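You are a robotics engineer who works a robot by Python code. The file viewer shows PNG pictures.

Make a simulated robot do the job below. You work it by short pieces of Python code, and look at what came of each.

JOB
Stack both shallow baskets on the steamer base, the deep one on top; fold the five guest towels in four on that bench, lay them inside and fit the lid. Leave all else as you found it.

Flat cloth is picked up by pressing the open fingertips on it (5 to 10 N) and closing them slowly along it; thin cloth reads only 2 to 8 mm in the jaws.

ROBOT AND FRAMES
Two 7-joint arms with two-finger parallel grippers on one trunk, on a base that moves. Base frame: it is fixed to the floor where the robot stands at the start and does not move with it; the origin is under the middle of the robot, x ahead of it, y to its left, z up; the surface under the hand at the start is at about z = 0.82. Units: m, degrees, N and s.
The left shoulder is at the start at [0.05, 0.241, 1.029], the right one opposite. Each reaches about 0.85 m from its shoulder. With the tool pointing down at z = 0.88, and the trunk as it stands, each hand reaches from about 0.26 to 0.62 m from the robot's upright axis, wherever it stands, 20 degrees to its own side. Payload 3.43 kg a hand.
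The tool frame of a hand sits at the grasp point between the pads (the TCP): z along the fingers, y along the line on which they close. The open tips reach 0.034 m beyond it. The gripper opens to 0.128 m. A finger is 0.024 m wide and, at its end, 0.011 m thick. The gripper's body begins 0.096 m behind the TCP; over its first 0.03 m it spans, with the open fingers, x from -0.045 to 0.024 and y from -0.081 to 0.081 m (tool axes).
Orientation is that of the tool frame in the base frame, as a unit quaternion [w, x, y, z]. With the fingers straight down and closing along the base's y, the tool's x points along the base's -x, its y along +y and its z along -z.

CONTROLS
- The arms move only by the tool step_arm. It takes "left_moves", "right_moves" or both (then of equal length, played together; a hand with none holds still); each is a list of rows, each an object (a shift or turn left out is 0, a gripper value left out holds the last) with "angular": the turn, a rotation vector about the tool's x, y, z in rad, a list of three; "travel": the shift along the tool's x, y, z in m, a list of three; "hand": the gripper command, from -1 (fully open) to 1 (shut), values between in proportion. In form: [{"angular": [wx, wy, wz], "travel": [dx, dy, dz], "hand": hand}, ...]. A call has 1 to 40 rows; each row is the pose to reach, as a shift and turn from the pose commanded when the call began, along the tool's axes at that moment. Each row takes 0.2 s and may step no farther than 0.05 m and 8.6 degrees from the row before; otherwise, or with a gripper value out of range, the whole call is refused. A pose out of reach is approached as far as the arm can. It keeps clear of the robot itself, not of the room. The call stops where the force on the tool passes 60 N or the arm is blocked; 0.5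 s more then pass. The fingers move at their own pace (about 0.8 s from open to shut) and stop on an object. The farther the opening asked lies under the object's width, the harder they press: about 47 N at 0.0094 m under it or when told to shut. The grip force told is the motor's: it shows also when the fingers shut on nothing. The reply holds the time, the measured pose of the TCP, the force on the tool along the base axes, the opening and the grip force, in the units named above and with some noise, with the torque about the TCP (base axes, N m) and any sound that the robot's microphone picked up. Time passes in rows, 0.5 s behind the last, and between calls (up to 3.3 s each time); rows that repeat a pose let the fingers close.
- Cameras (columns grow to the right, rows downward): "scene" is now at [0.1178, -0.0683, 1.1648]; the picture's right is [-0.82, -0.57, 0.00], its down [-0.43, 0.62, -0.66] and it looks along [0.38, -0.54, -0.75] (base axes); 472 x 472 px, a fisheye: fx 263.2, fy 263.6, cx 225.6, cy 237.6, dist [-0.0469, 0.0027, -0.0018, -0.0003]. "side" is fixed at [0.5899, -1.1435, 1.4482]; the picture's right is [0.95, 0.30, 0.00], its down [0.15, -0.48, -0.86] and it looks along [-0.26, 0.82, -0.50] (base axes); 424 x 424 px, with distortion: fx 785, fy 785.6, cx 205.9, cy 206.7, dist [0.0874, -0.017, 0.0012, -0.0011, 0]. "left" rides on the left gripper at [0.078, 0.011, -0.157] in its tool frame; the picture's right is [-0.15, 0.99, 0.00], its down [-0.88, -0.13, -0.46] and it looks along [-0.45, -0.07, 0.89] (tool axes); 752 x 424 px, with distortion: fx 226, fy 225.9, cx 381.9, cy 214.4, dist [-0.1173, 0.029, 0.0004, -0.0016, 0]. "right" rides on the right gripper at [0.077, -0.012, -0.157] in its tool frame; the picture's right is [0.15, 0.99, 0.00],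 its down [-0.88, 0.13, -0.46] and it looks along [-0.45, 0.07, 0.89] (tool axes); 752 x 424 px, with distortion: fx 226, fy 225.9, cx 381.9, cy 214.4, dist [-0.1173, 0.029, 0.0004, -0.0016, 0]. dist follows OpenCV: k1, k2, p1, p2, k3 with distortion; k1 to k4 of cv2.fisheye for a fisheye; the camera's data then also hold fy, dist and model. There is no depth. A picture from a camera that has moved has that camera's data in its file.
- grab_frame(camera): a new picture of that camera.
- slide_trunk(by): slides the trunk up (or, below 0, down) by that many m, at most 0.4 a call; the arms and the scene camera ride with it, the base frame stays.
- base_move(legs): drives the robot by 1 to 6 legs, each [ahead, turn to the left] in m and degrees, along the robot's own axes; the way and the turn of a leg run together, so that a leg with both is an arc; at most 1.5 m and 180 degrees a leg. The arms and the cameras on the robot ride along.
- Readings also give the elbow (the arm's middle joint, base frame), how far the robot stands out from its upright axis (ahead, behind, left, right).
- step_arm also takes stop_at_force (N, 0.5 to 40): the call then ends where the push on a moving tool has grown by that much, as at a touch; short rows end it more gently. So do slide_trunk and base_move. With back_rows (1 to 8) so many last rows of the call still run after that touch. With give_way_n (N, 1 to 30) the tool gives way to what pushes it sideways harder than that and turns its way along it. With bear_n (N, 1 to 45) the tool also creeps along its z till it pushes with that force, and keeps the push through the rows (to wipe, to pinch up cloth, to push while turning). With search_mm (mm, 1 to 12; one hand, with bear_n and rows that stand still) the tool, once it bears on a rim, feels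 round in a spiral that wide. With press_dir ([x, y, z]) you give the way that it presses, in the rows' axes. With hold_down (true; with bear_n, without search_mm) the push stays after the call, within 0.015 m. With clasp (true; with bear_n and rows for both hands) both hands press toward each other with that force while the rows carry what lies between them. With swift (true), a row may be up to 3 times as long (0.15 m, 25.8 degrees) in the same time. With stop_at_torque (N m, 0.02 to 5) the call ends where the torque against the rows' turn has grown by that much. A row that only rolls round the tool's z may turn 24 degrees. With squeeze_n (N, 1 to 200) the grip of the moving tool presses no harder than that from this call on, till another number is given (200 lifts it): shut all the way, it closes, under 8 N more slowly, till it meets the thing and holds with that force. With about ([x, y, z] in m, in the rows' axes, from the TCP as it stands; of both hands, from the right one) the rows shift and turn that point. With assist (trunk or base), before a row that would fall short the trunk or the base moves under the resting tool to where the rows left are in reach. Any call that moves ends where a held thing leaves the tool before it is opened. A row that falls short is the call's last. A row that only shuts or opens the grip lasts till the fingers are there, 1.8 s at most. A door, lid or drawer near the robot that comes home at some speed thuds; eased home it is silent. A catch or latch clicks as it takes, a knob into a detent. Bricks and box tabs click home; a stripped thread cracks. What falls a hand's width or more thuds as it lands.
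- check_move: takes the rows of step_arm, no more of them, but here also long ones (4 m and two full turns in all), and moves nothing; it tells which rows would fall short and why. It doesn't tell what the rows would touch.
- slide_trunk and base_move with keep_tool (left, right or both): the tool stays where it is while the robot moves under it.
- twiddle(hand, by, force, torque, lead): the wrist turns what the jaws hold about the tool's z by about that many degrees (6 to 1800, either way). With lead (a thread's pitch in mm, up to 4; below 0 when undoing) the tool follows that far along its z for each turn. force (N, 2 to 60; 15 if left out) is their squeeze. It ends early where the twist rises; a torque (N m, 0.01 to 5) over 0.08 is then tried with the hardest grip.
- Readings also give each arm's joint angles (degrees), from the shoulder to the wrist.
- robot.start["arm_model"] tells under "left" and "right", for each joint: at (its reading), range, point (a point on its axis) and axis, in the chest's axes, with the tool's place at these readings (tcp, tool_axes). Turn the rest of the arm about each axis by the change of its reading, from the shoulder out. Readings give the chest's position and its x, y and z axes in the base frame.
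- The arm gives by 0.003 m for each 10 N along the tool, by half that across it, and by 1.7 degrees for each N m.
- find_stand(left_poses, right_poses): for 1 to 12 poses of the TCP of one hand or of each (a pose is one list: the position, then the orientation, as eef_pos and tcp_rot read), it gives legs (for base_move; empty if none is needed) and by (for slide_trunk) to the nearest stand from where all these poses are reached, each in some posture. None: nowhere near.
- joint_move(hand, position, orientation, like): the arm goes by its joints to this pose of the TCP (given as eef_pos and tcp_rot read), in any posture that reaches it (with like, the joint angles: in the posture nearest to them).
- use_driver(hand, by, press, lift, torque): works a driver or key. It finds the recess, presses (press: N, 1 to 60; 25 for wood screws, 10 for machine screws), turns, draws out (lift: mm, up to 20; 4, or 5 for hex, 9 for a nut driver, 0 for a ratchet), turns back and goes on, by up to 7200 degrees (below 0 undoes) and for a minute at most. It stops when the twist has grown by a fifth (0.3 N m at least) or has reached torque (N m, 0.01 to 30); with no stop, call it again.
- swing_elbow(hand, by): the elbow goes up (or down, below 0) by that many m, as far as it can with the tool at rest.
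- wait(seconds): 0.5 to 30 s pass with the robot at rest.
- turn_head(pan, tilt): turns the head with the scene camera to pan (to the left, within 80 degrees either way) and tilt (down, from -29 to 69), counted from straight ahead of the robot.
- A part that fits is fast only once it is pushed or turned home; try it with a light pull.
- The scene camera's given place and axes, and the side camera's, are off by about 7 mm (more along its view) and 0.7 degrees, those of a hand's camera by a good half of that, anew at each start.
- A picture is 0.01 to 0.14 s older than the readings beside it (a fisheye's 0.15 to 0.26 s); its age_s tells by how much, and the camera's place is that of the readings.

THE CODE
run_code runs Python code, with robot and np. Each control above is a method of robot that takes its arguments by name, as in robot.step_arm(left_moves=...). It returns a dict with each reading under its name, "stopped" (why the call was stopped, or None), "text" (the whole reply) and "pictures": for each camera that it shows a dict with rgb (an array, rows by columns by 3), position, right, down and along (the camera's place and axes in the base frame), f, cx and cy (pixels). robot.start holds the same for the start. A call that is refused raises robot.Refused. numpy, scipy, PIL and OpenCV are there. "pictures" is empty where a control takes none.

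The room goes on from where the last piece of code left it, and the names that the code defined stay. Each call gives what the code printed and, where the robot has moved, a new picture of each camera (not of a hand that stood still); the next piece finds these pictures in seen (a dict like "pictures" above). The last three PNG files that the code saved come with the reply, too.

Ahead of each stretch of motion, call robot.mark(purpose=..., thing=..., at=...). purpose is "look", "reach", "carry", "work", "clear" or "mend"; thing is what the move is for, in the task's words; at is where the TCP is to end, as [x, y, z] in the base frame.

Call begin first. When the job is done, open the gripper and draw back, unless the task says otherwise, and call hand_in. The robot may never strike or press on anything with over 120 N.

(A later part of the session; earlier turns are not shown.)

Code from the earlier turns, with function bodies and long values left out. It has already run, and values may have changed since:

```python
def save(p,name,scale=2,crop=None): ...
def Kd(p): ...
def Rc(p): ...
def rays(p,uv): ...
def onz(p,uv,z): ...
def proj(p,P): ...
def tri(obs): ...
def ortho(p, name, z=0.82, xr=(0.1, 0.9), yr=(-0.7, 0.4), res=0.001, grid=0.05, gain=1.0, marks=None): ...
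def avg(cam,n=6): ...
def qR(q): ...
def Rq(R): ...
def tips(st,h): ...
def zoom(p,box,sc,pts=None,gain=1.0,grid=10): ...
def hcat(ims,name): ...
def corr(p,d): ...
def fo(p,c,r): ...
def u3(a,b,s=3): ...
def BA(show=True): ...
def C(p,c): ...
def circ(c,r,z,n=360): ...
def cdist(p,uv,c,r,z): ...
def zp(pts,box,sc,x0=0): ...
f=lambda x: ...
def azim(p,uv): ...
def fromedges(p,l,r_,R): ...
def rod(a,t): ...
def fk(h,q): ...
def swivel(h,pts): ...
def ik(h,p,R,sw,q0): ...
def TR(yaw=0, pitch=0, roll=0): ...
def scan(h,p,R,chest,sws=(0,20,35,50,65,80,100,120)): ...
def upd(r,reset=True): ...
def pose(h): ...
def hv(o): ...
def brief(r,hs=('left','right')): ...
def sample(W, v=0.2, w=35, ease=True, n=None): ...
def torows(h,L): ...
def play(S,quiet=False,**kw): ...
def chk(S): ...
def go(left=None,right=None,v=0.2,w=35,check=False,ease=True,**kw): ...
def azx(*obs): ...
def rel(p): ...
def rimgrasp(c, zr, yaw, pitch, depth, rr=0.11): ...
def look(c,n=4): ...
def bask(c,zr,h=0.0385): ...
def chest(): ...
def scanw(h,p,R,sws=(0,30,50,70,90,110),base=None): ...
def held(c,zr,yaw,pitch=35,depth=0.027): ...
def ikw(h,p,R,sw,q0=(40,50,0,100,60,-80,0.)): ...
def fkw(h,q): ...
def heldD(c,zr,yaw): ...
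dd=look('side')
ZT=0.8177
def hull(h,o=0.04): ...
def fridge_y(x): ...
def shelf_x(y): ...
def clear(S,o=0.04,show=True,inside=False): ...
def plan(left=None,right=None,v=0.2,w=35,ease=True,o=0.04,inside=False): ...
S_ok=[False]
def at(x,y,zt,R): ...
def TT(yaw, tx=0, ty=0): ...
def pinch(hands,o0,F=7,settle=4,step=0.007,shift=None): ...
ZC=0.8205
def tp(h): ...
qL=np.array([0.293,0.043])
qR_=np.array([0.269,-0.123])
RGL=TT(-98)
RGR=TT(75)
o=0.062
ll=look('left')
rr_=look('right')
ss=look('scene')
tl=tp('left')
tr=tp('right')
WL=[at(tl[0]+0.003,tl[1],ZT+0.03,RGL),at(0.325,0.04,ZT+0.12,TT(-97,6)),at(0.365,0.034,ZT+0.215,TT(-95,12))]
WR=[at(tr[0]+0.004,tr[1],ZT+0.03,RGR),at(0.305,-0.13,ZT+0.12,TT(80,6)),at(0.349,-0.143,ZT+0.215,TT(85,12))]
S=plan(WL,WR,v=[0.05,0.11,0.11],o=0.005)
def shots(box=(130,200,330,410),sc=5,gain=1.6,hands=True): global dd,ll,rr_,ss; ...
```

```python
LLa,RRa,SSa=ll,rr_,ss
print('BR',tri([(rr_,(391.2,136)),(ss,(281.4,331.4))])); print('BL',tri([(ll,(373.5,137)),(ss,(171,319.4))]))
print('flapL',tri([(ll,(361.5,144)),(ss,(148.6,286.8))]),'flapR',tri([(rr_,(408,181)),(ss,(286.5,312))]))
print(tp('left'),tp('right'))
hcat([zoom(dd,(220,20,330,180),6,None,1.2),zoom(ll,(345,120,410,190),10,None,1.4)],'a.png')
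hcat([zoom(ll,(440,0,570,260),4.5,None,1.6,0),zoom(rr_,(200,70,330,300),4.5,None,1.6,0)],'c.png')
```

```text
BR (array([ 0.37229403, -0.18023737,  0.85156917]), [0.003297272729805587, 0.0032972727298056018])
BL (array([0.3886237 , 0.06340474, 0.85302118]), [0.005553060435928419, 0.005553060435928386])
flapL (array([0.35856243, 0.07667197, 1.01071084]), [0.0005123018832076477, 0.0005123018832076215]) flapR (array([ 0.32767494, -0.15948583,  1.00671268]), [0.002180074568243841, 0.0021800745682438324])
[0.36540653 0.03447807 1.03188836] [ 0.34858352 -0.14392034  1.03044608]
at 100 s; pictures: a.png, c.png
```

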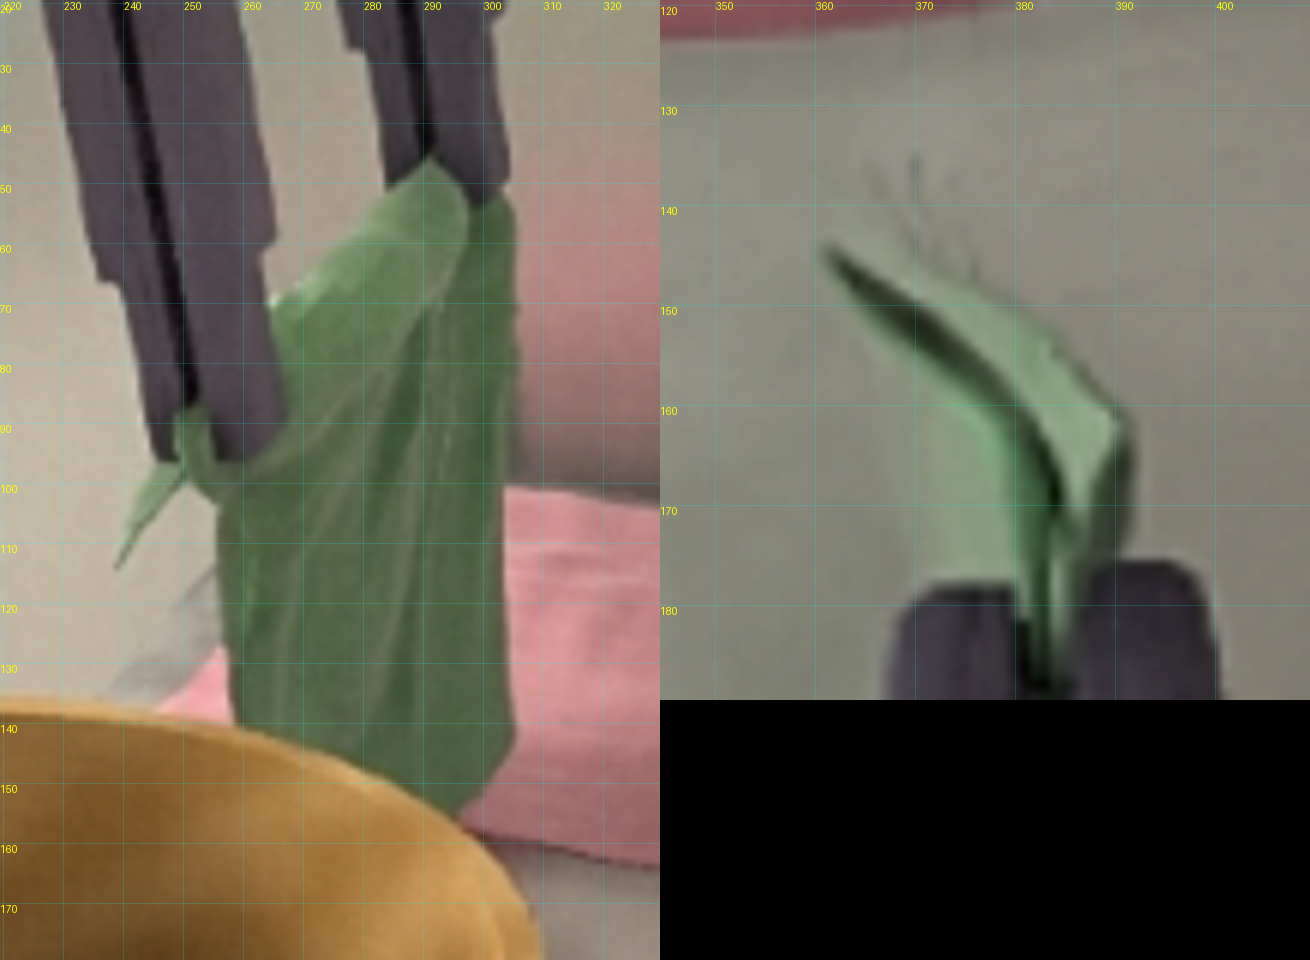

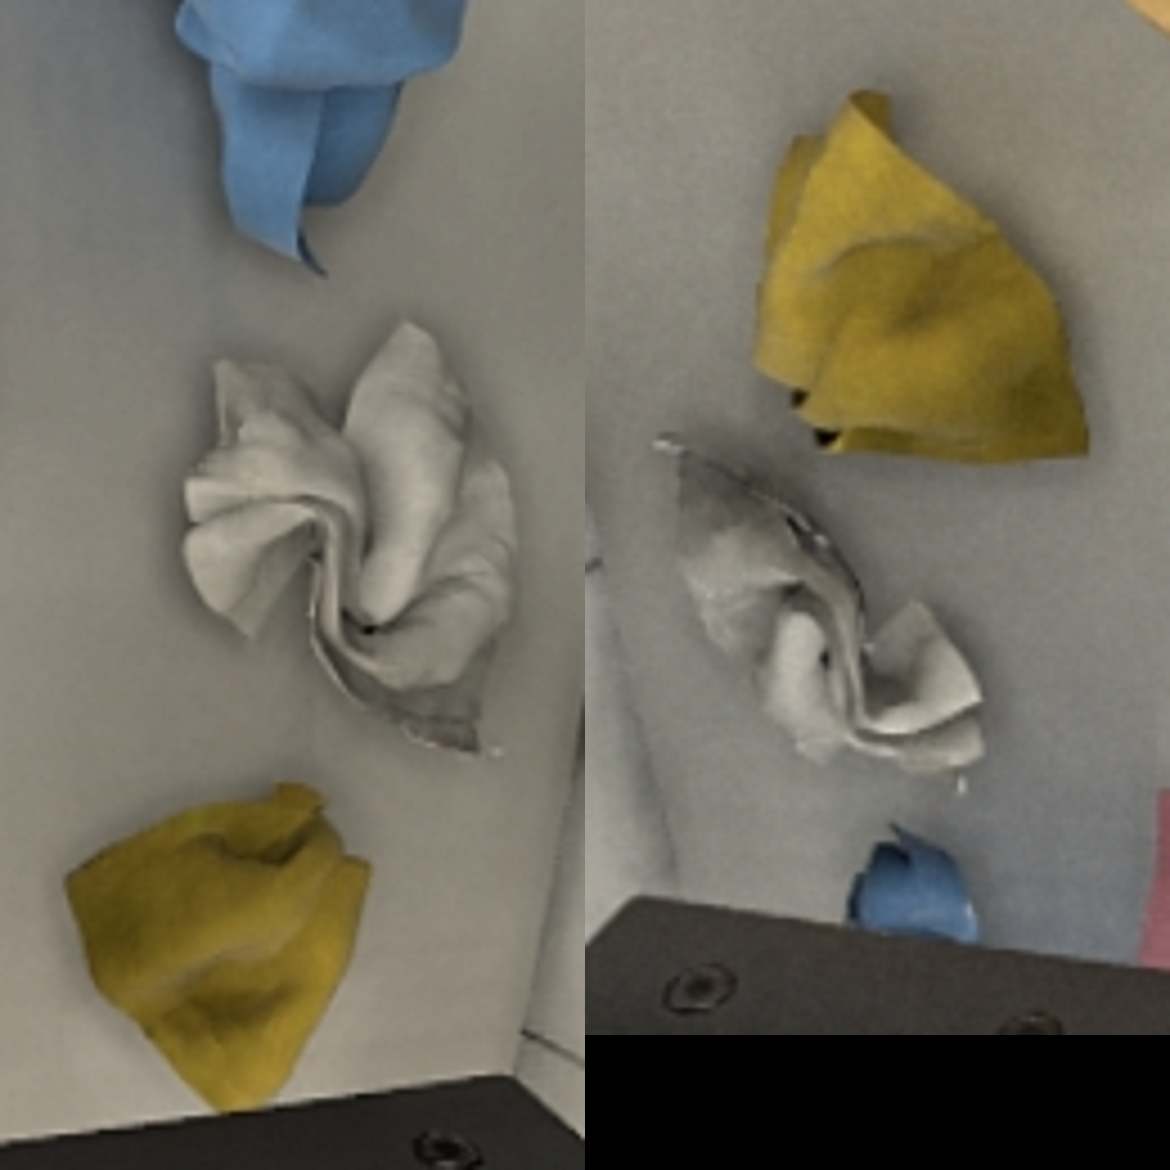

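```python
tl=tp('left'); tr=tp('right'); U=np.array([0.996,-0.09]); N_=np.array([0.09,0.996])
def both(path,tl,tr,yl=-95,yr=85,ry=-4,spread=0.0):
    WL=[at(*(tl[:2]+U*d+N_*spread),ZT+h,TT(yl,t)) for d,h,t in path]; WR=[at(*(tr[:2]+U*d-N_*spread),ZT+h,TT(yr,t,ry)) for d,h,t in path]
    return WL,WR
WL,WR=both([(-0.022,0.192,10),(0.008,0.152,8),(0.064,0.102,8),(0.118,0.058,8)],tl,tr,spread=0.003)
S=plan(WL,WR,v=0.09,o=0.005)
robot.mark(purpose="work",thing="green guest towel, first fold",at=WR[-1][0].tolist())
if S_ok[0]: r=play(S)
shots()
def orth3(name='c.png',xr=(0.25,0.56),yr=(-0.24,0.12),z=None,res=0.0005):
    z=z or ZC; ym=(yr[0]+yr[1])/2
    hcat([ortho(ll,None,z=z,xr=xr,yr=(ym,yr[1]),res=res,grid=0.02,gain=1.6),ortho(ss,None,z=z,xr=xr,yr=yr,res=res,grid=0.02,gain=1.6),ortho(rr_,None,z=z,xr=xr,yr=(yr[0],ym),res=res,grid=0.02,gain=1.6)],name)
orth3()
```

```text
clear: {'l.tips': '0.056@14', 'l.elbowworst': '0.026@2', 'r.tips': '0.055@14'} hands 0.072@7
check: 14 rows; every row is in reach
t 104.8 stopped: None chest [-0.0445, -0.0897, 1.2244] [-0.0446, -0.0906, 9.0]
  left [0.4788, 0.0278, 0.9082] F [-1.9, -2.0, 1.3] T [-0.09, -0.23, -0.14] open 0.0039 8.9 q [77.3, 14.7, -86.3, 77.3, 71.6, -83.0, -40.4] E [0.255, 0.259, 1.158]
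  right [0.4607, -0.1555, 0.907] F [0.1, 2.2, -2.1] T [-0.05, -0.26, 0.21] open 0.0032 12.7 q [80.6, 30.8, -92.9, 96.5, 72.2, -85.4, -9.2] E [0.331, -0.42, 1.178]
  > left joints allow a turn about the tool's z of: [130.0, -250.0]
  > right joints allow a turn about the tool's z of: [200.0, -160.0]
at 105 s; pictures: scene, right, left, side, a.png, b.png, c.png
```

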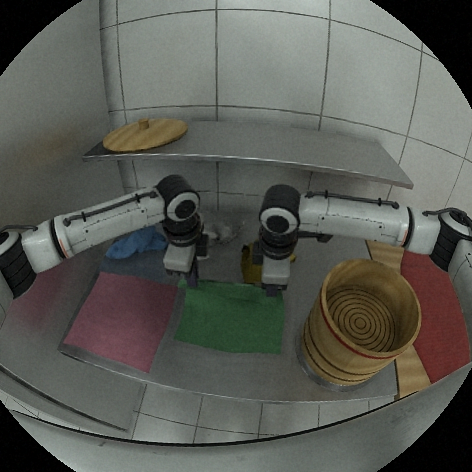

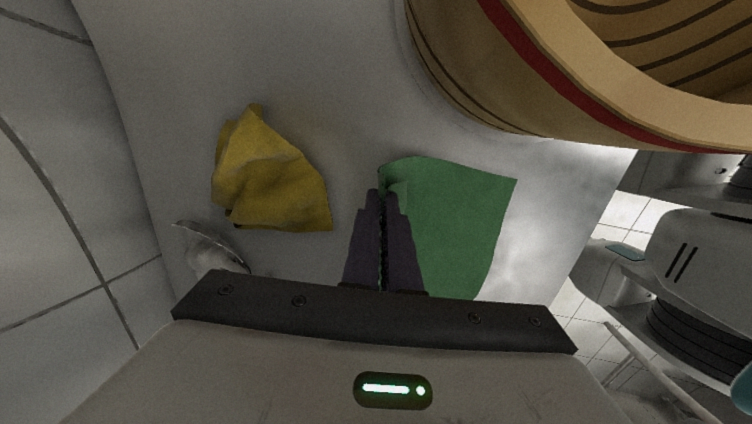

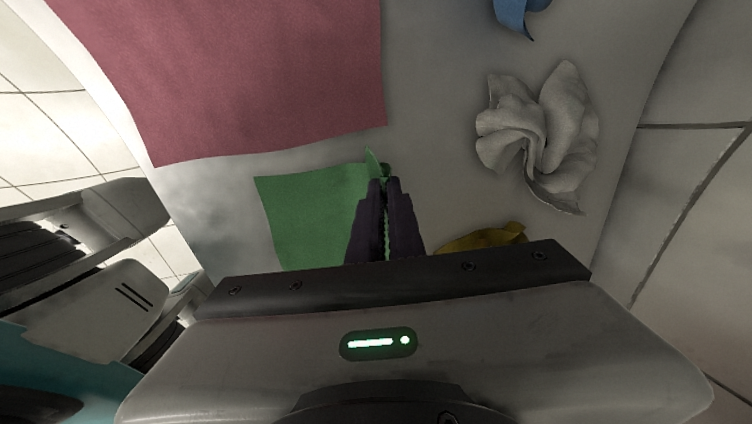

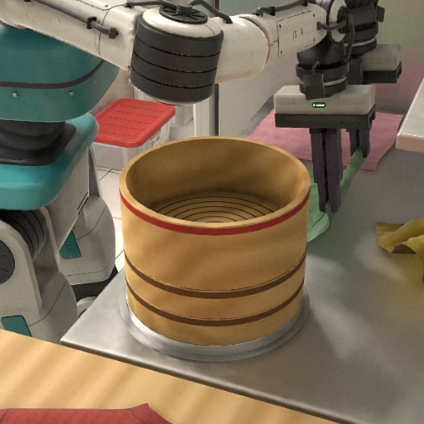

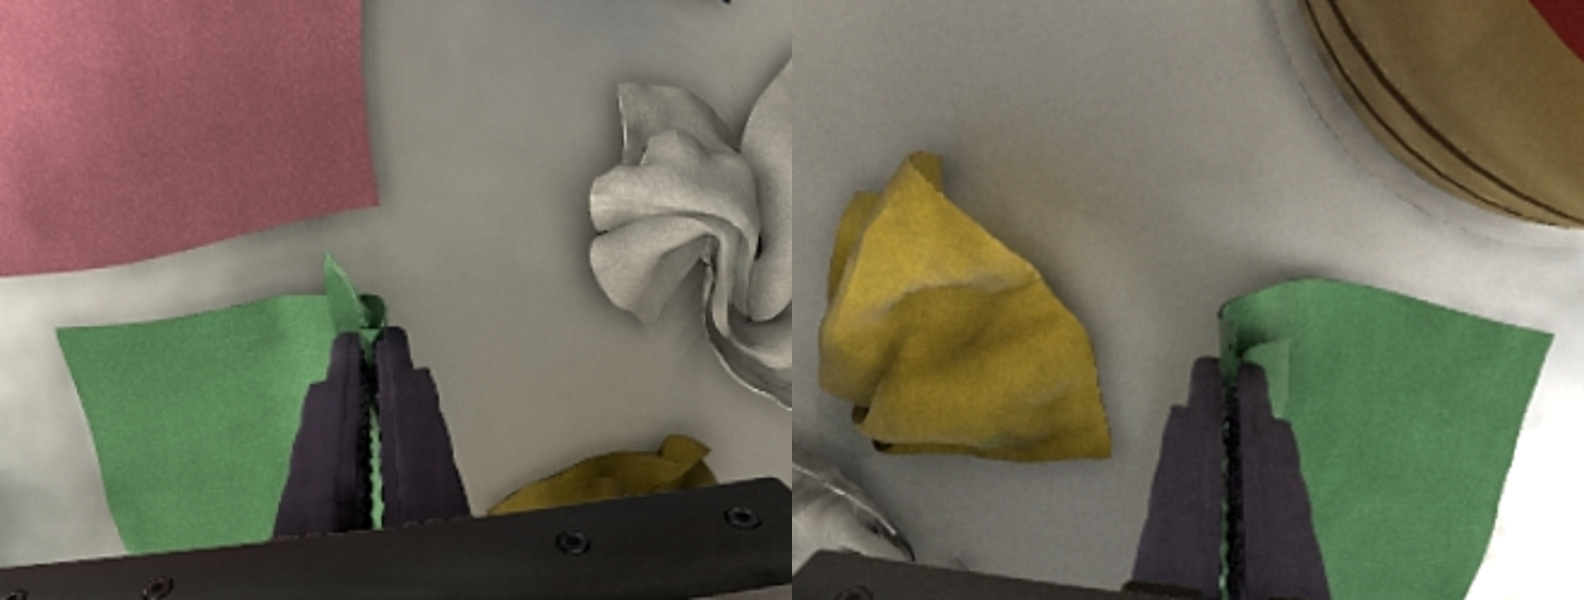

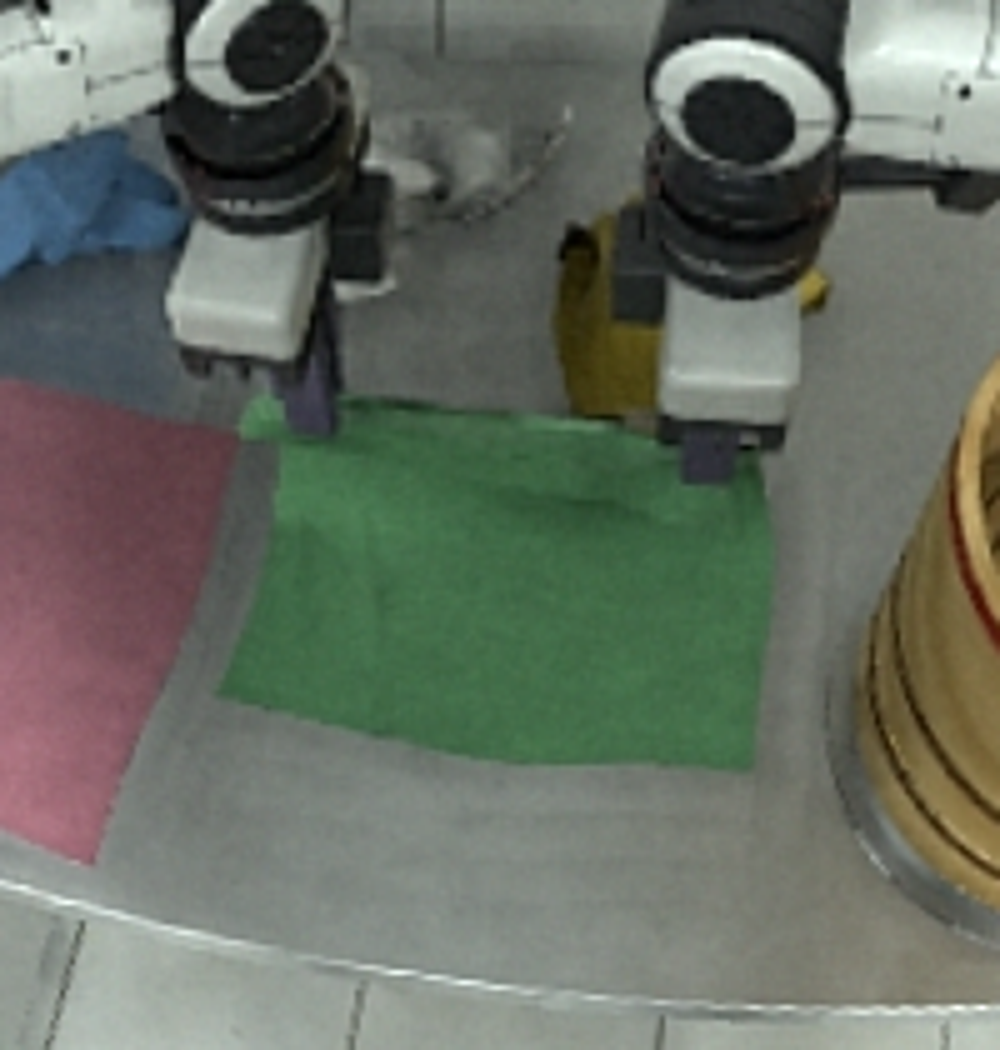

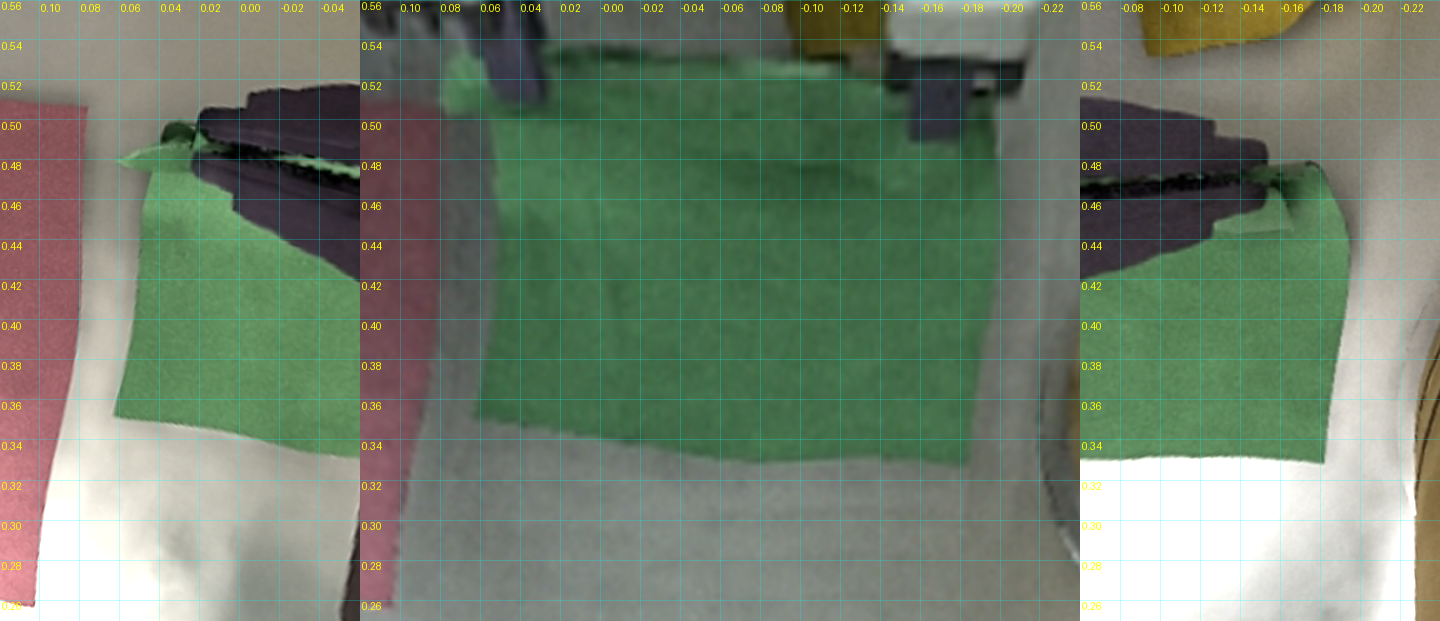

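```python
eL=np.array([0.351,0.062])+0.062*U-0.038*N_; eR=np.array([0.328,-0.183])+0.062*U+0.022*N_
tl=tp('left')[:2]; tr=tp('right')[:2]
def mix(a,b,t): return a+(b-a)*t
path=[(0.45,0.054,-3),(0.88,0.040,-14),(1.04,0.028,-14),(1.0,0.012,-3)]
WL=[at(*mix(tl,eL,t),ZT+h,TT(-95,k)) for t,h,k in path]; WR=[at(*mix(tr,eR,t),ZT+h,TT(85,k,-6)) for t,h,k in path]
S=plan(WL,WR,v=0.06,w=22,o=0.005)
if S_ok[0]: r=play(S)
shots(); orth3()
```

```text
clear: {'l.tips': '0.011@10', 'r.stack': '0.021@10', 'r.tips': '0.010@10'} hands 0.063@10
check: 10 rows; every row is in reach
t 107.4 stopped: None chest [-0.0448, -0.0899, 1.2238] [-0.0446, -0.0906, 9.0]
  left [0.4109, 0.0187, 0.864] F [-0.8, -2.1, 1.7] T [-0.09, 0.02, -0.05] open 0.0039 7.7 q [72.6, 15.2, -88.1, 80.7, 76.6, -86.1, -37.8] E [0.247, 0.261, 1.133]
  right [0.3938, -0.1638, 0.8627] F [0.2, 2.7, 0.6] T [-0.08, -0.29, 0.22] open 0.0032 12.7 q [75.5, 31.0, -94.6, 98.6, 77.5, -86.8, -7.3] E [0.326, -0.422, 1.153]
  > left joints allow a turn about the tool's z of: [130.0, -230.0]
  > right joints allow a turn about the tool's z of: [180.0, -160.0]
at 107 s; pictures: scene, right, left, side, a.png, b.png, c.png
```

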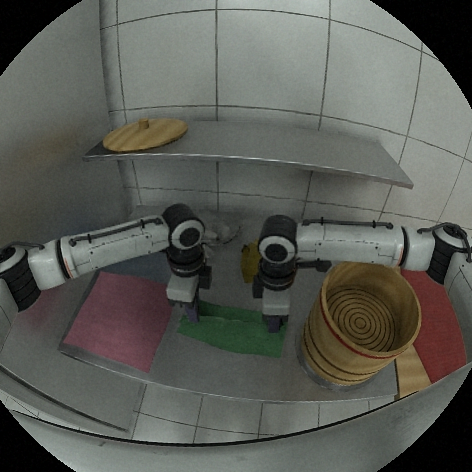

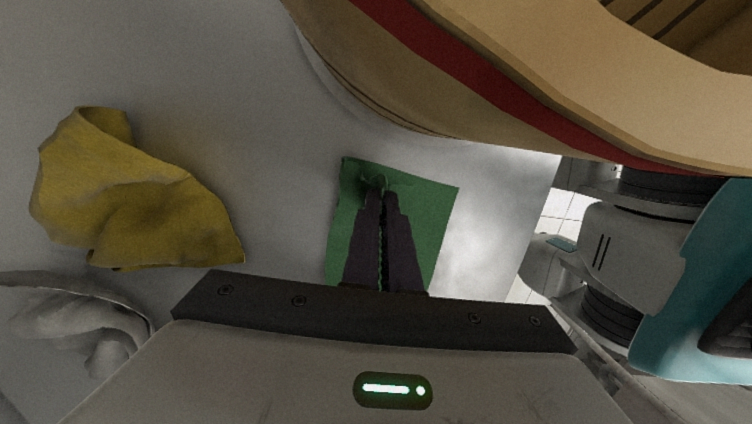

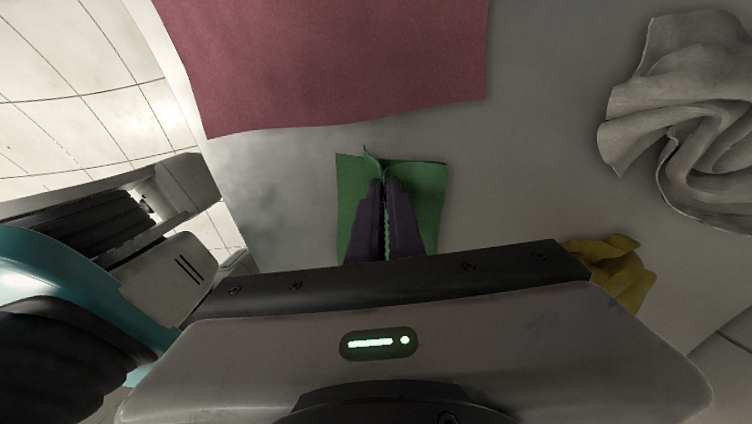

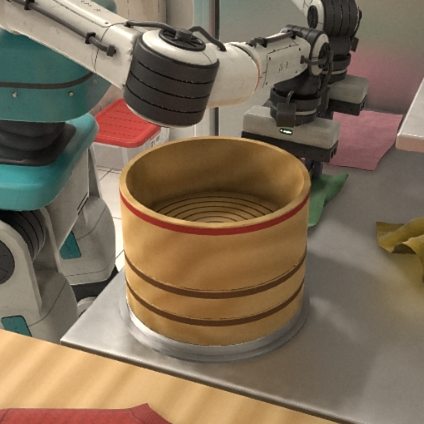

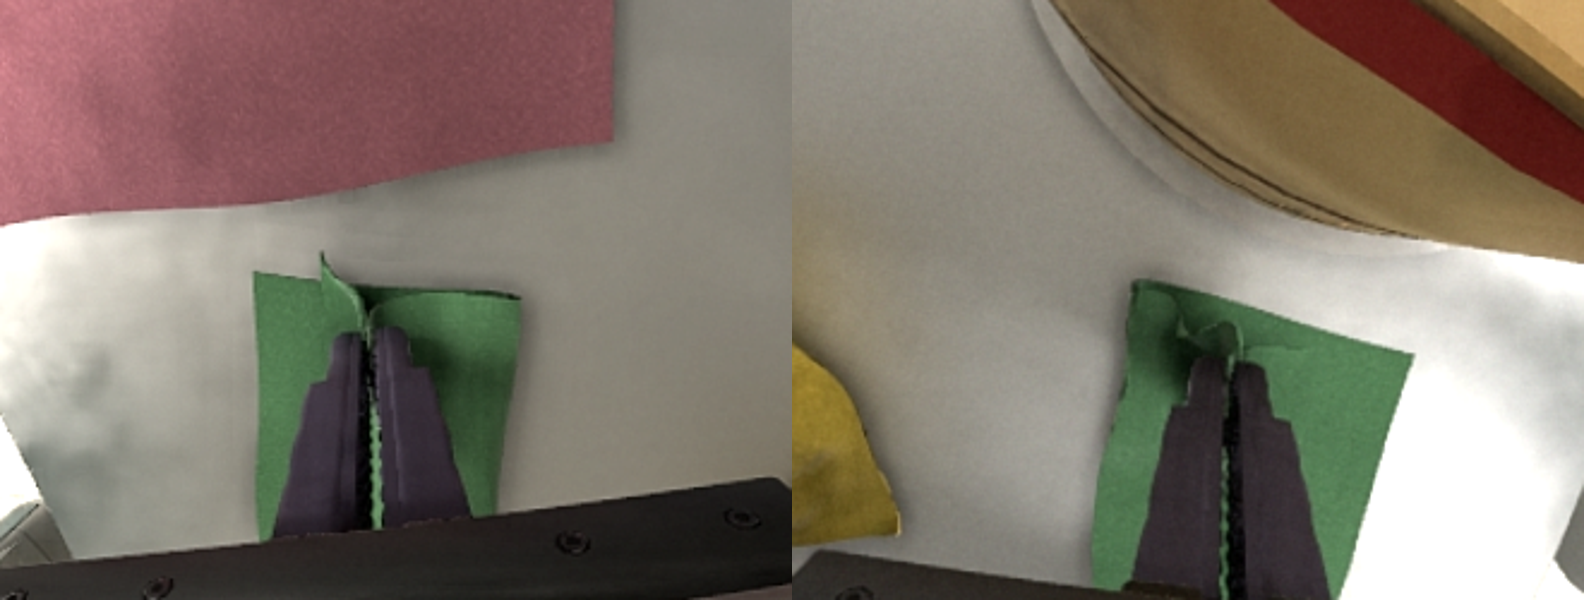

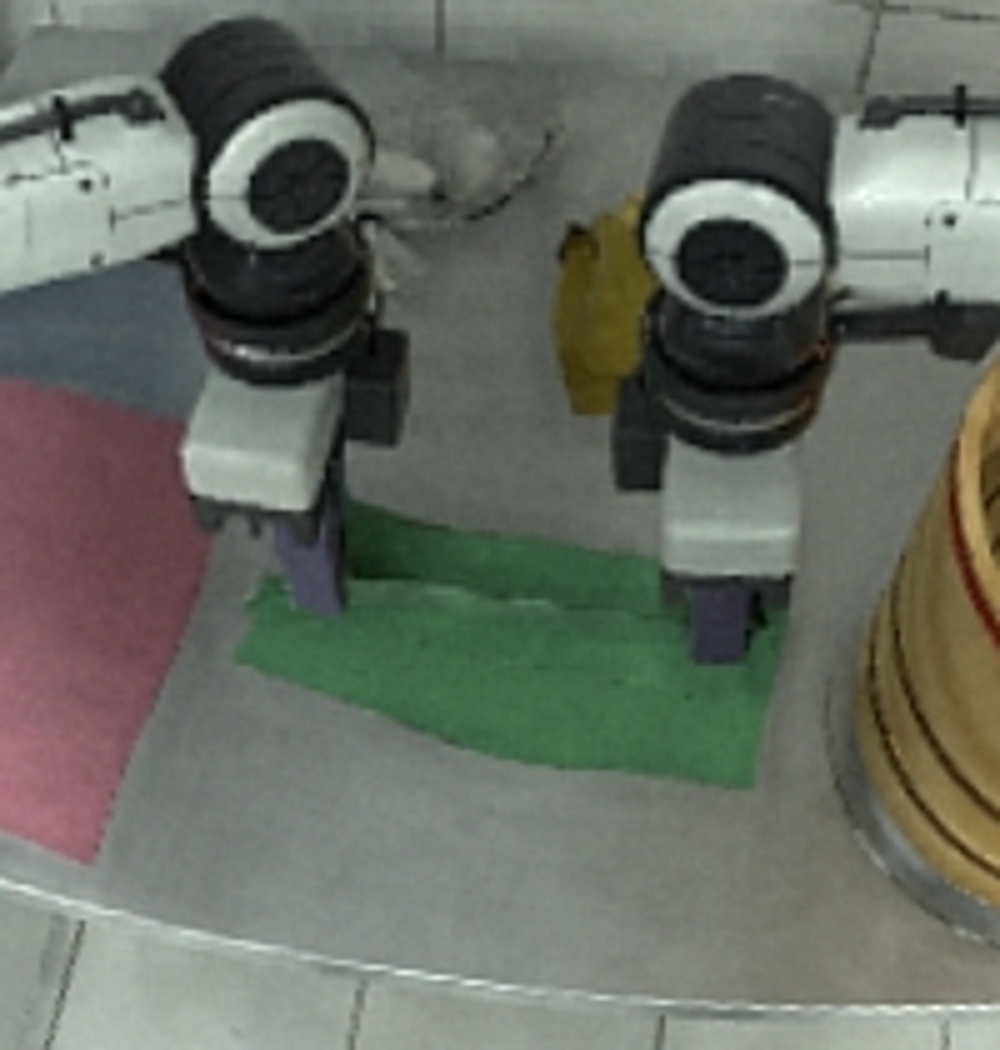

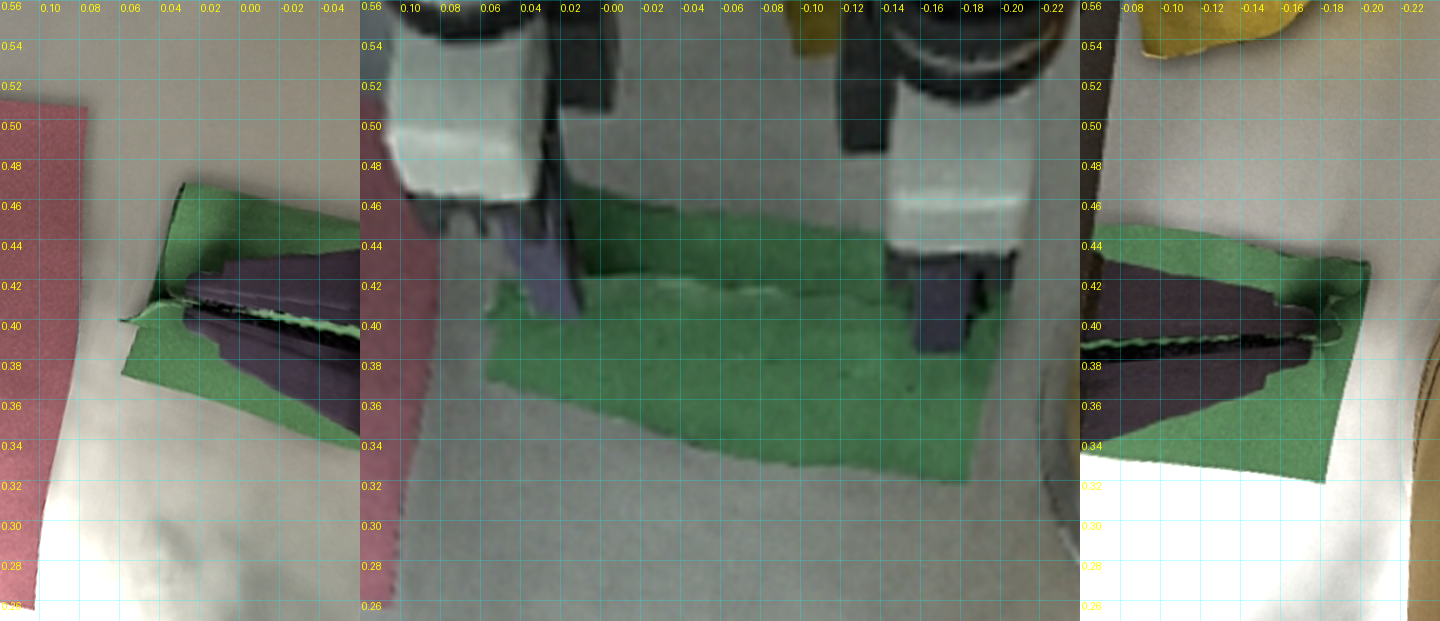

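```python
shots(hands=False,box=(165,285,305,370),sc=10)
hcat([zoom(ll,(320,130,460,230),5.5,None,1.7,0),zoom(rr_,(320,140,470,240),5.5,None,2.0,0)],'a.png'); orth3()
```

```text
at 107 s; pictures: b.png, a.png, c.png
```

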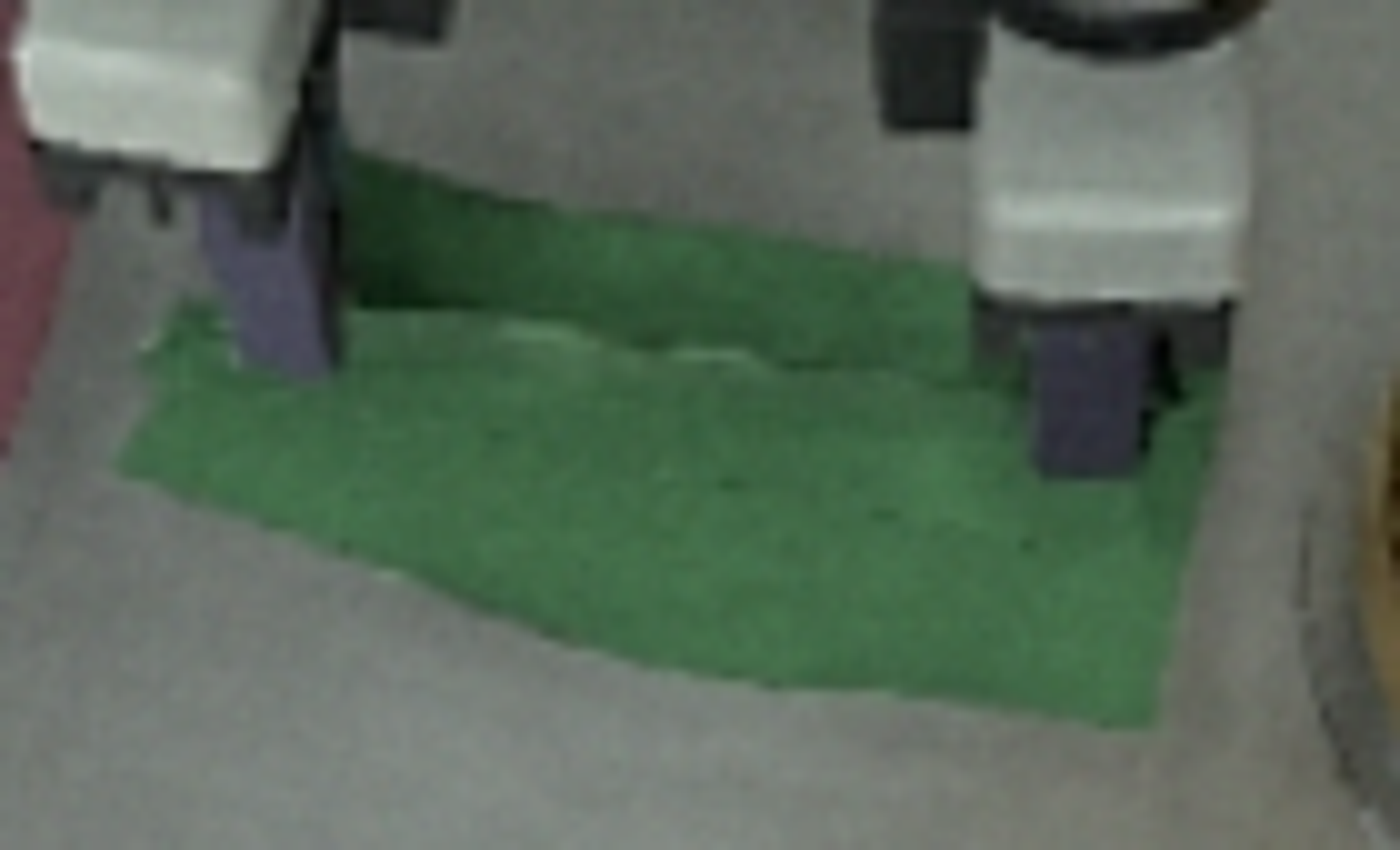

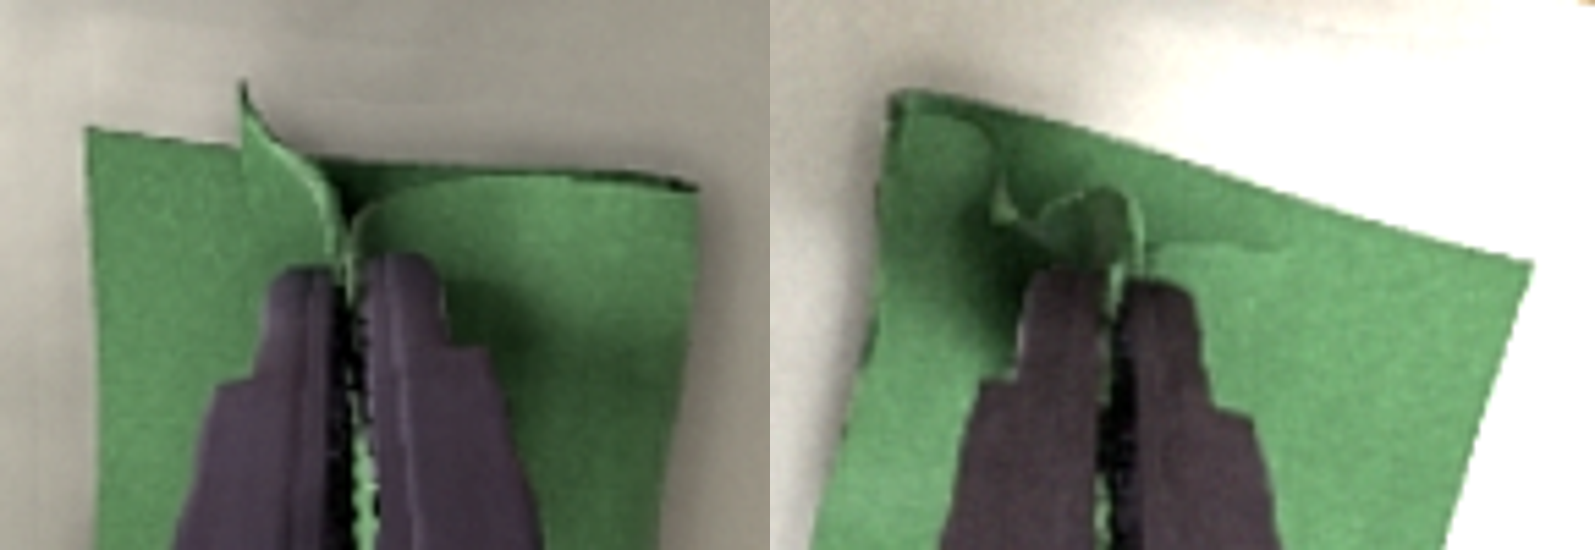

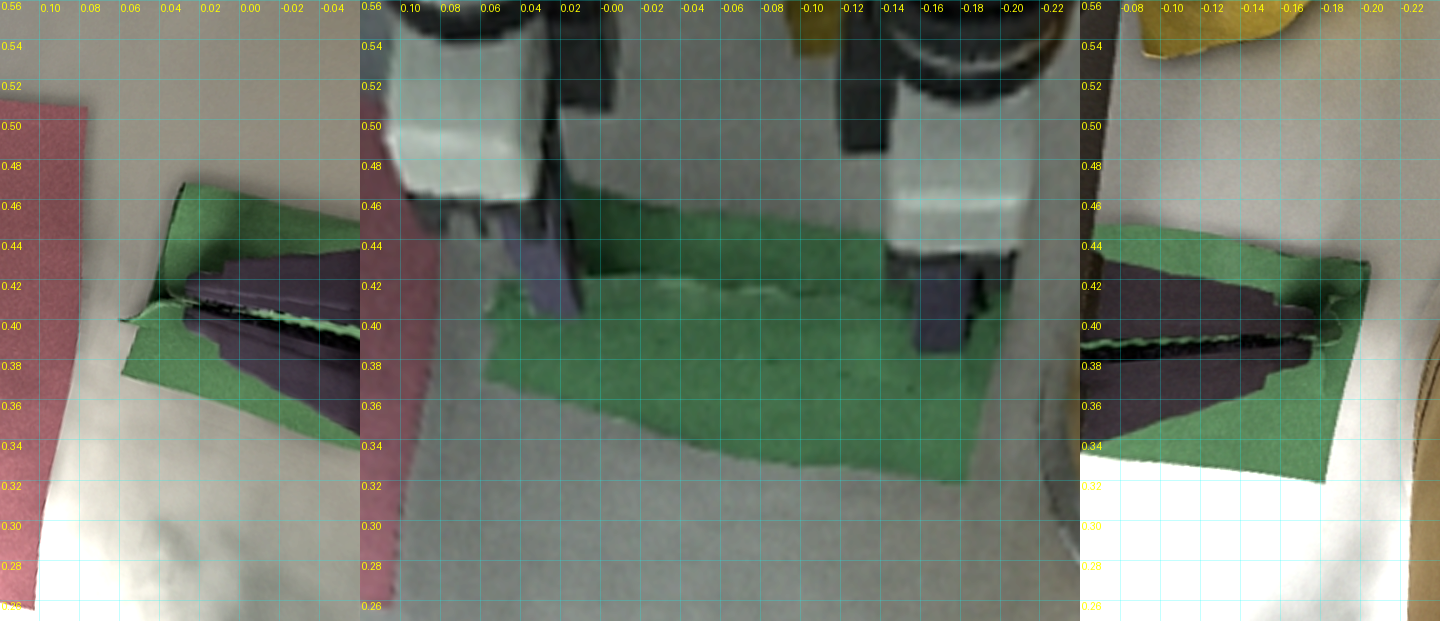

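```python
tl=tp('left')[:2]; U2=np.array([0.97,-0.24])
WL=[at(*(tl+U2*0.012),ZT+0.04,TT(-98,-3)),at(*(tl+U2*0.04),ZT+0.05,TT(-101,-3)),at(*(tl+U2*0.034),ZT+0.028,TT(-102,-8)),at(*(tl+U2*0.030),ZT+0.012,TT(-102,-3))]
S=plan(WL,None,v=0.06,w=22,o=0.005)
robot.mark(purpose="mend",thing="green guest towel, even up the first fold",at=WL[-1][0].tolist())
if S_ok[0]: r=play(S)
shots(hands=False,box=(165,285,305,370),sc=10)
hcat([zoom(ll,(290,120,460,230),4.5,None,1.7,0),zoom(rr_,(320,140,470,240),5,None,2.0,0)],'a.png'); orth3()
```

```text
clear: {'l.tips': '0.011@10'} hands 0.062@2
check: 10 rows; every row is in reach
t 109.7 stopped: None chest [-0.0447, -0.0897, 1.2238] [-0.0446, -0.0906, 9.0]
  left [0.44, 0.0117, 0.8636] F [-1.1, -0.8, 2.3] T [0.04, -0.14, -0.08] open 0.0039 8.8 q [72.9, 10.5, -87.1, 70.9, 76.9, -86.1, -49.9] E [0.255, 0.236, 1.134]
  > left joints allow a turn about the tool's z of: [120.0, -250.0]
at 110 s; pictures: scene, left, side, b.png, a.png, c.png
```

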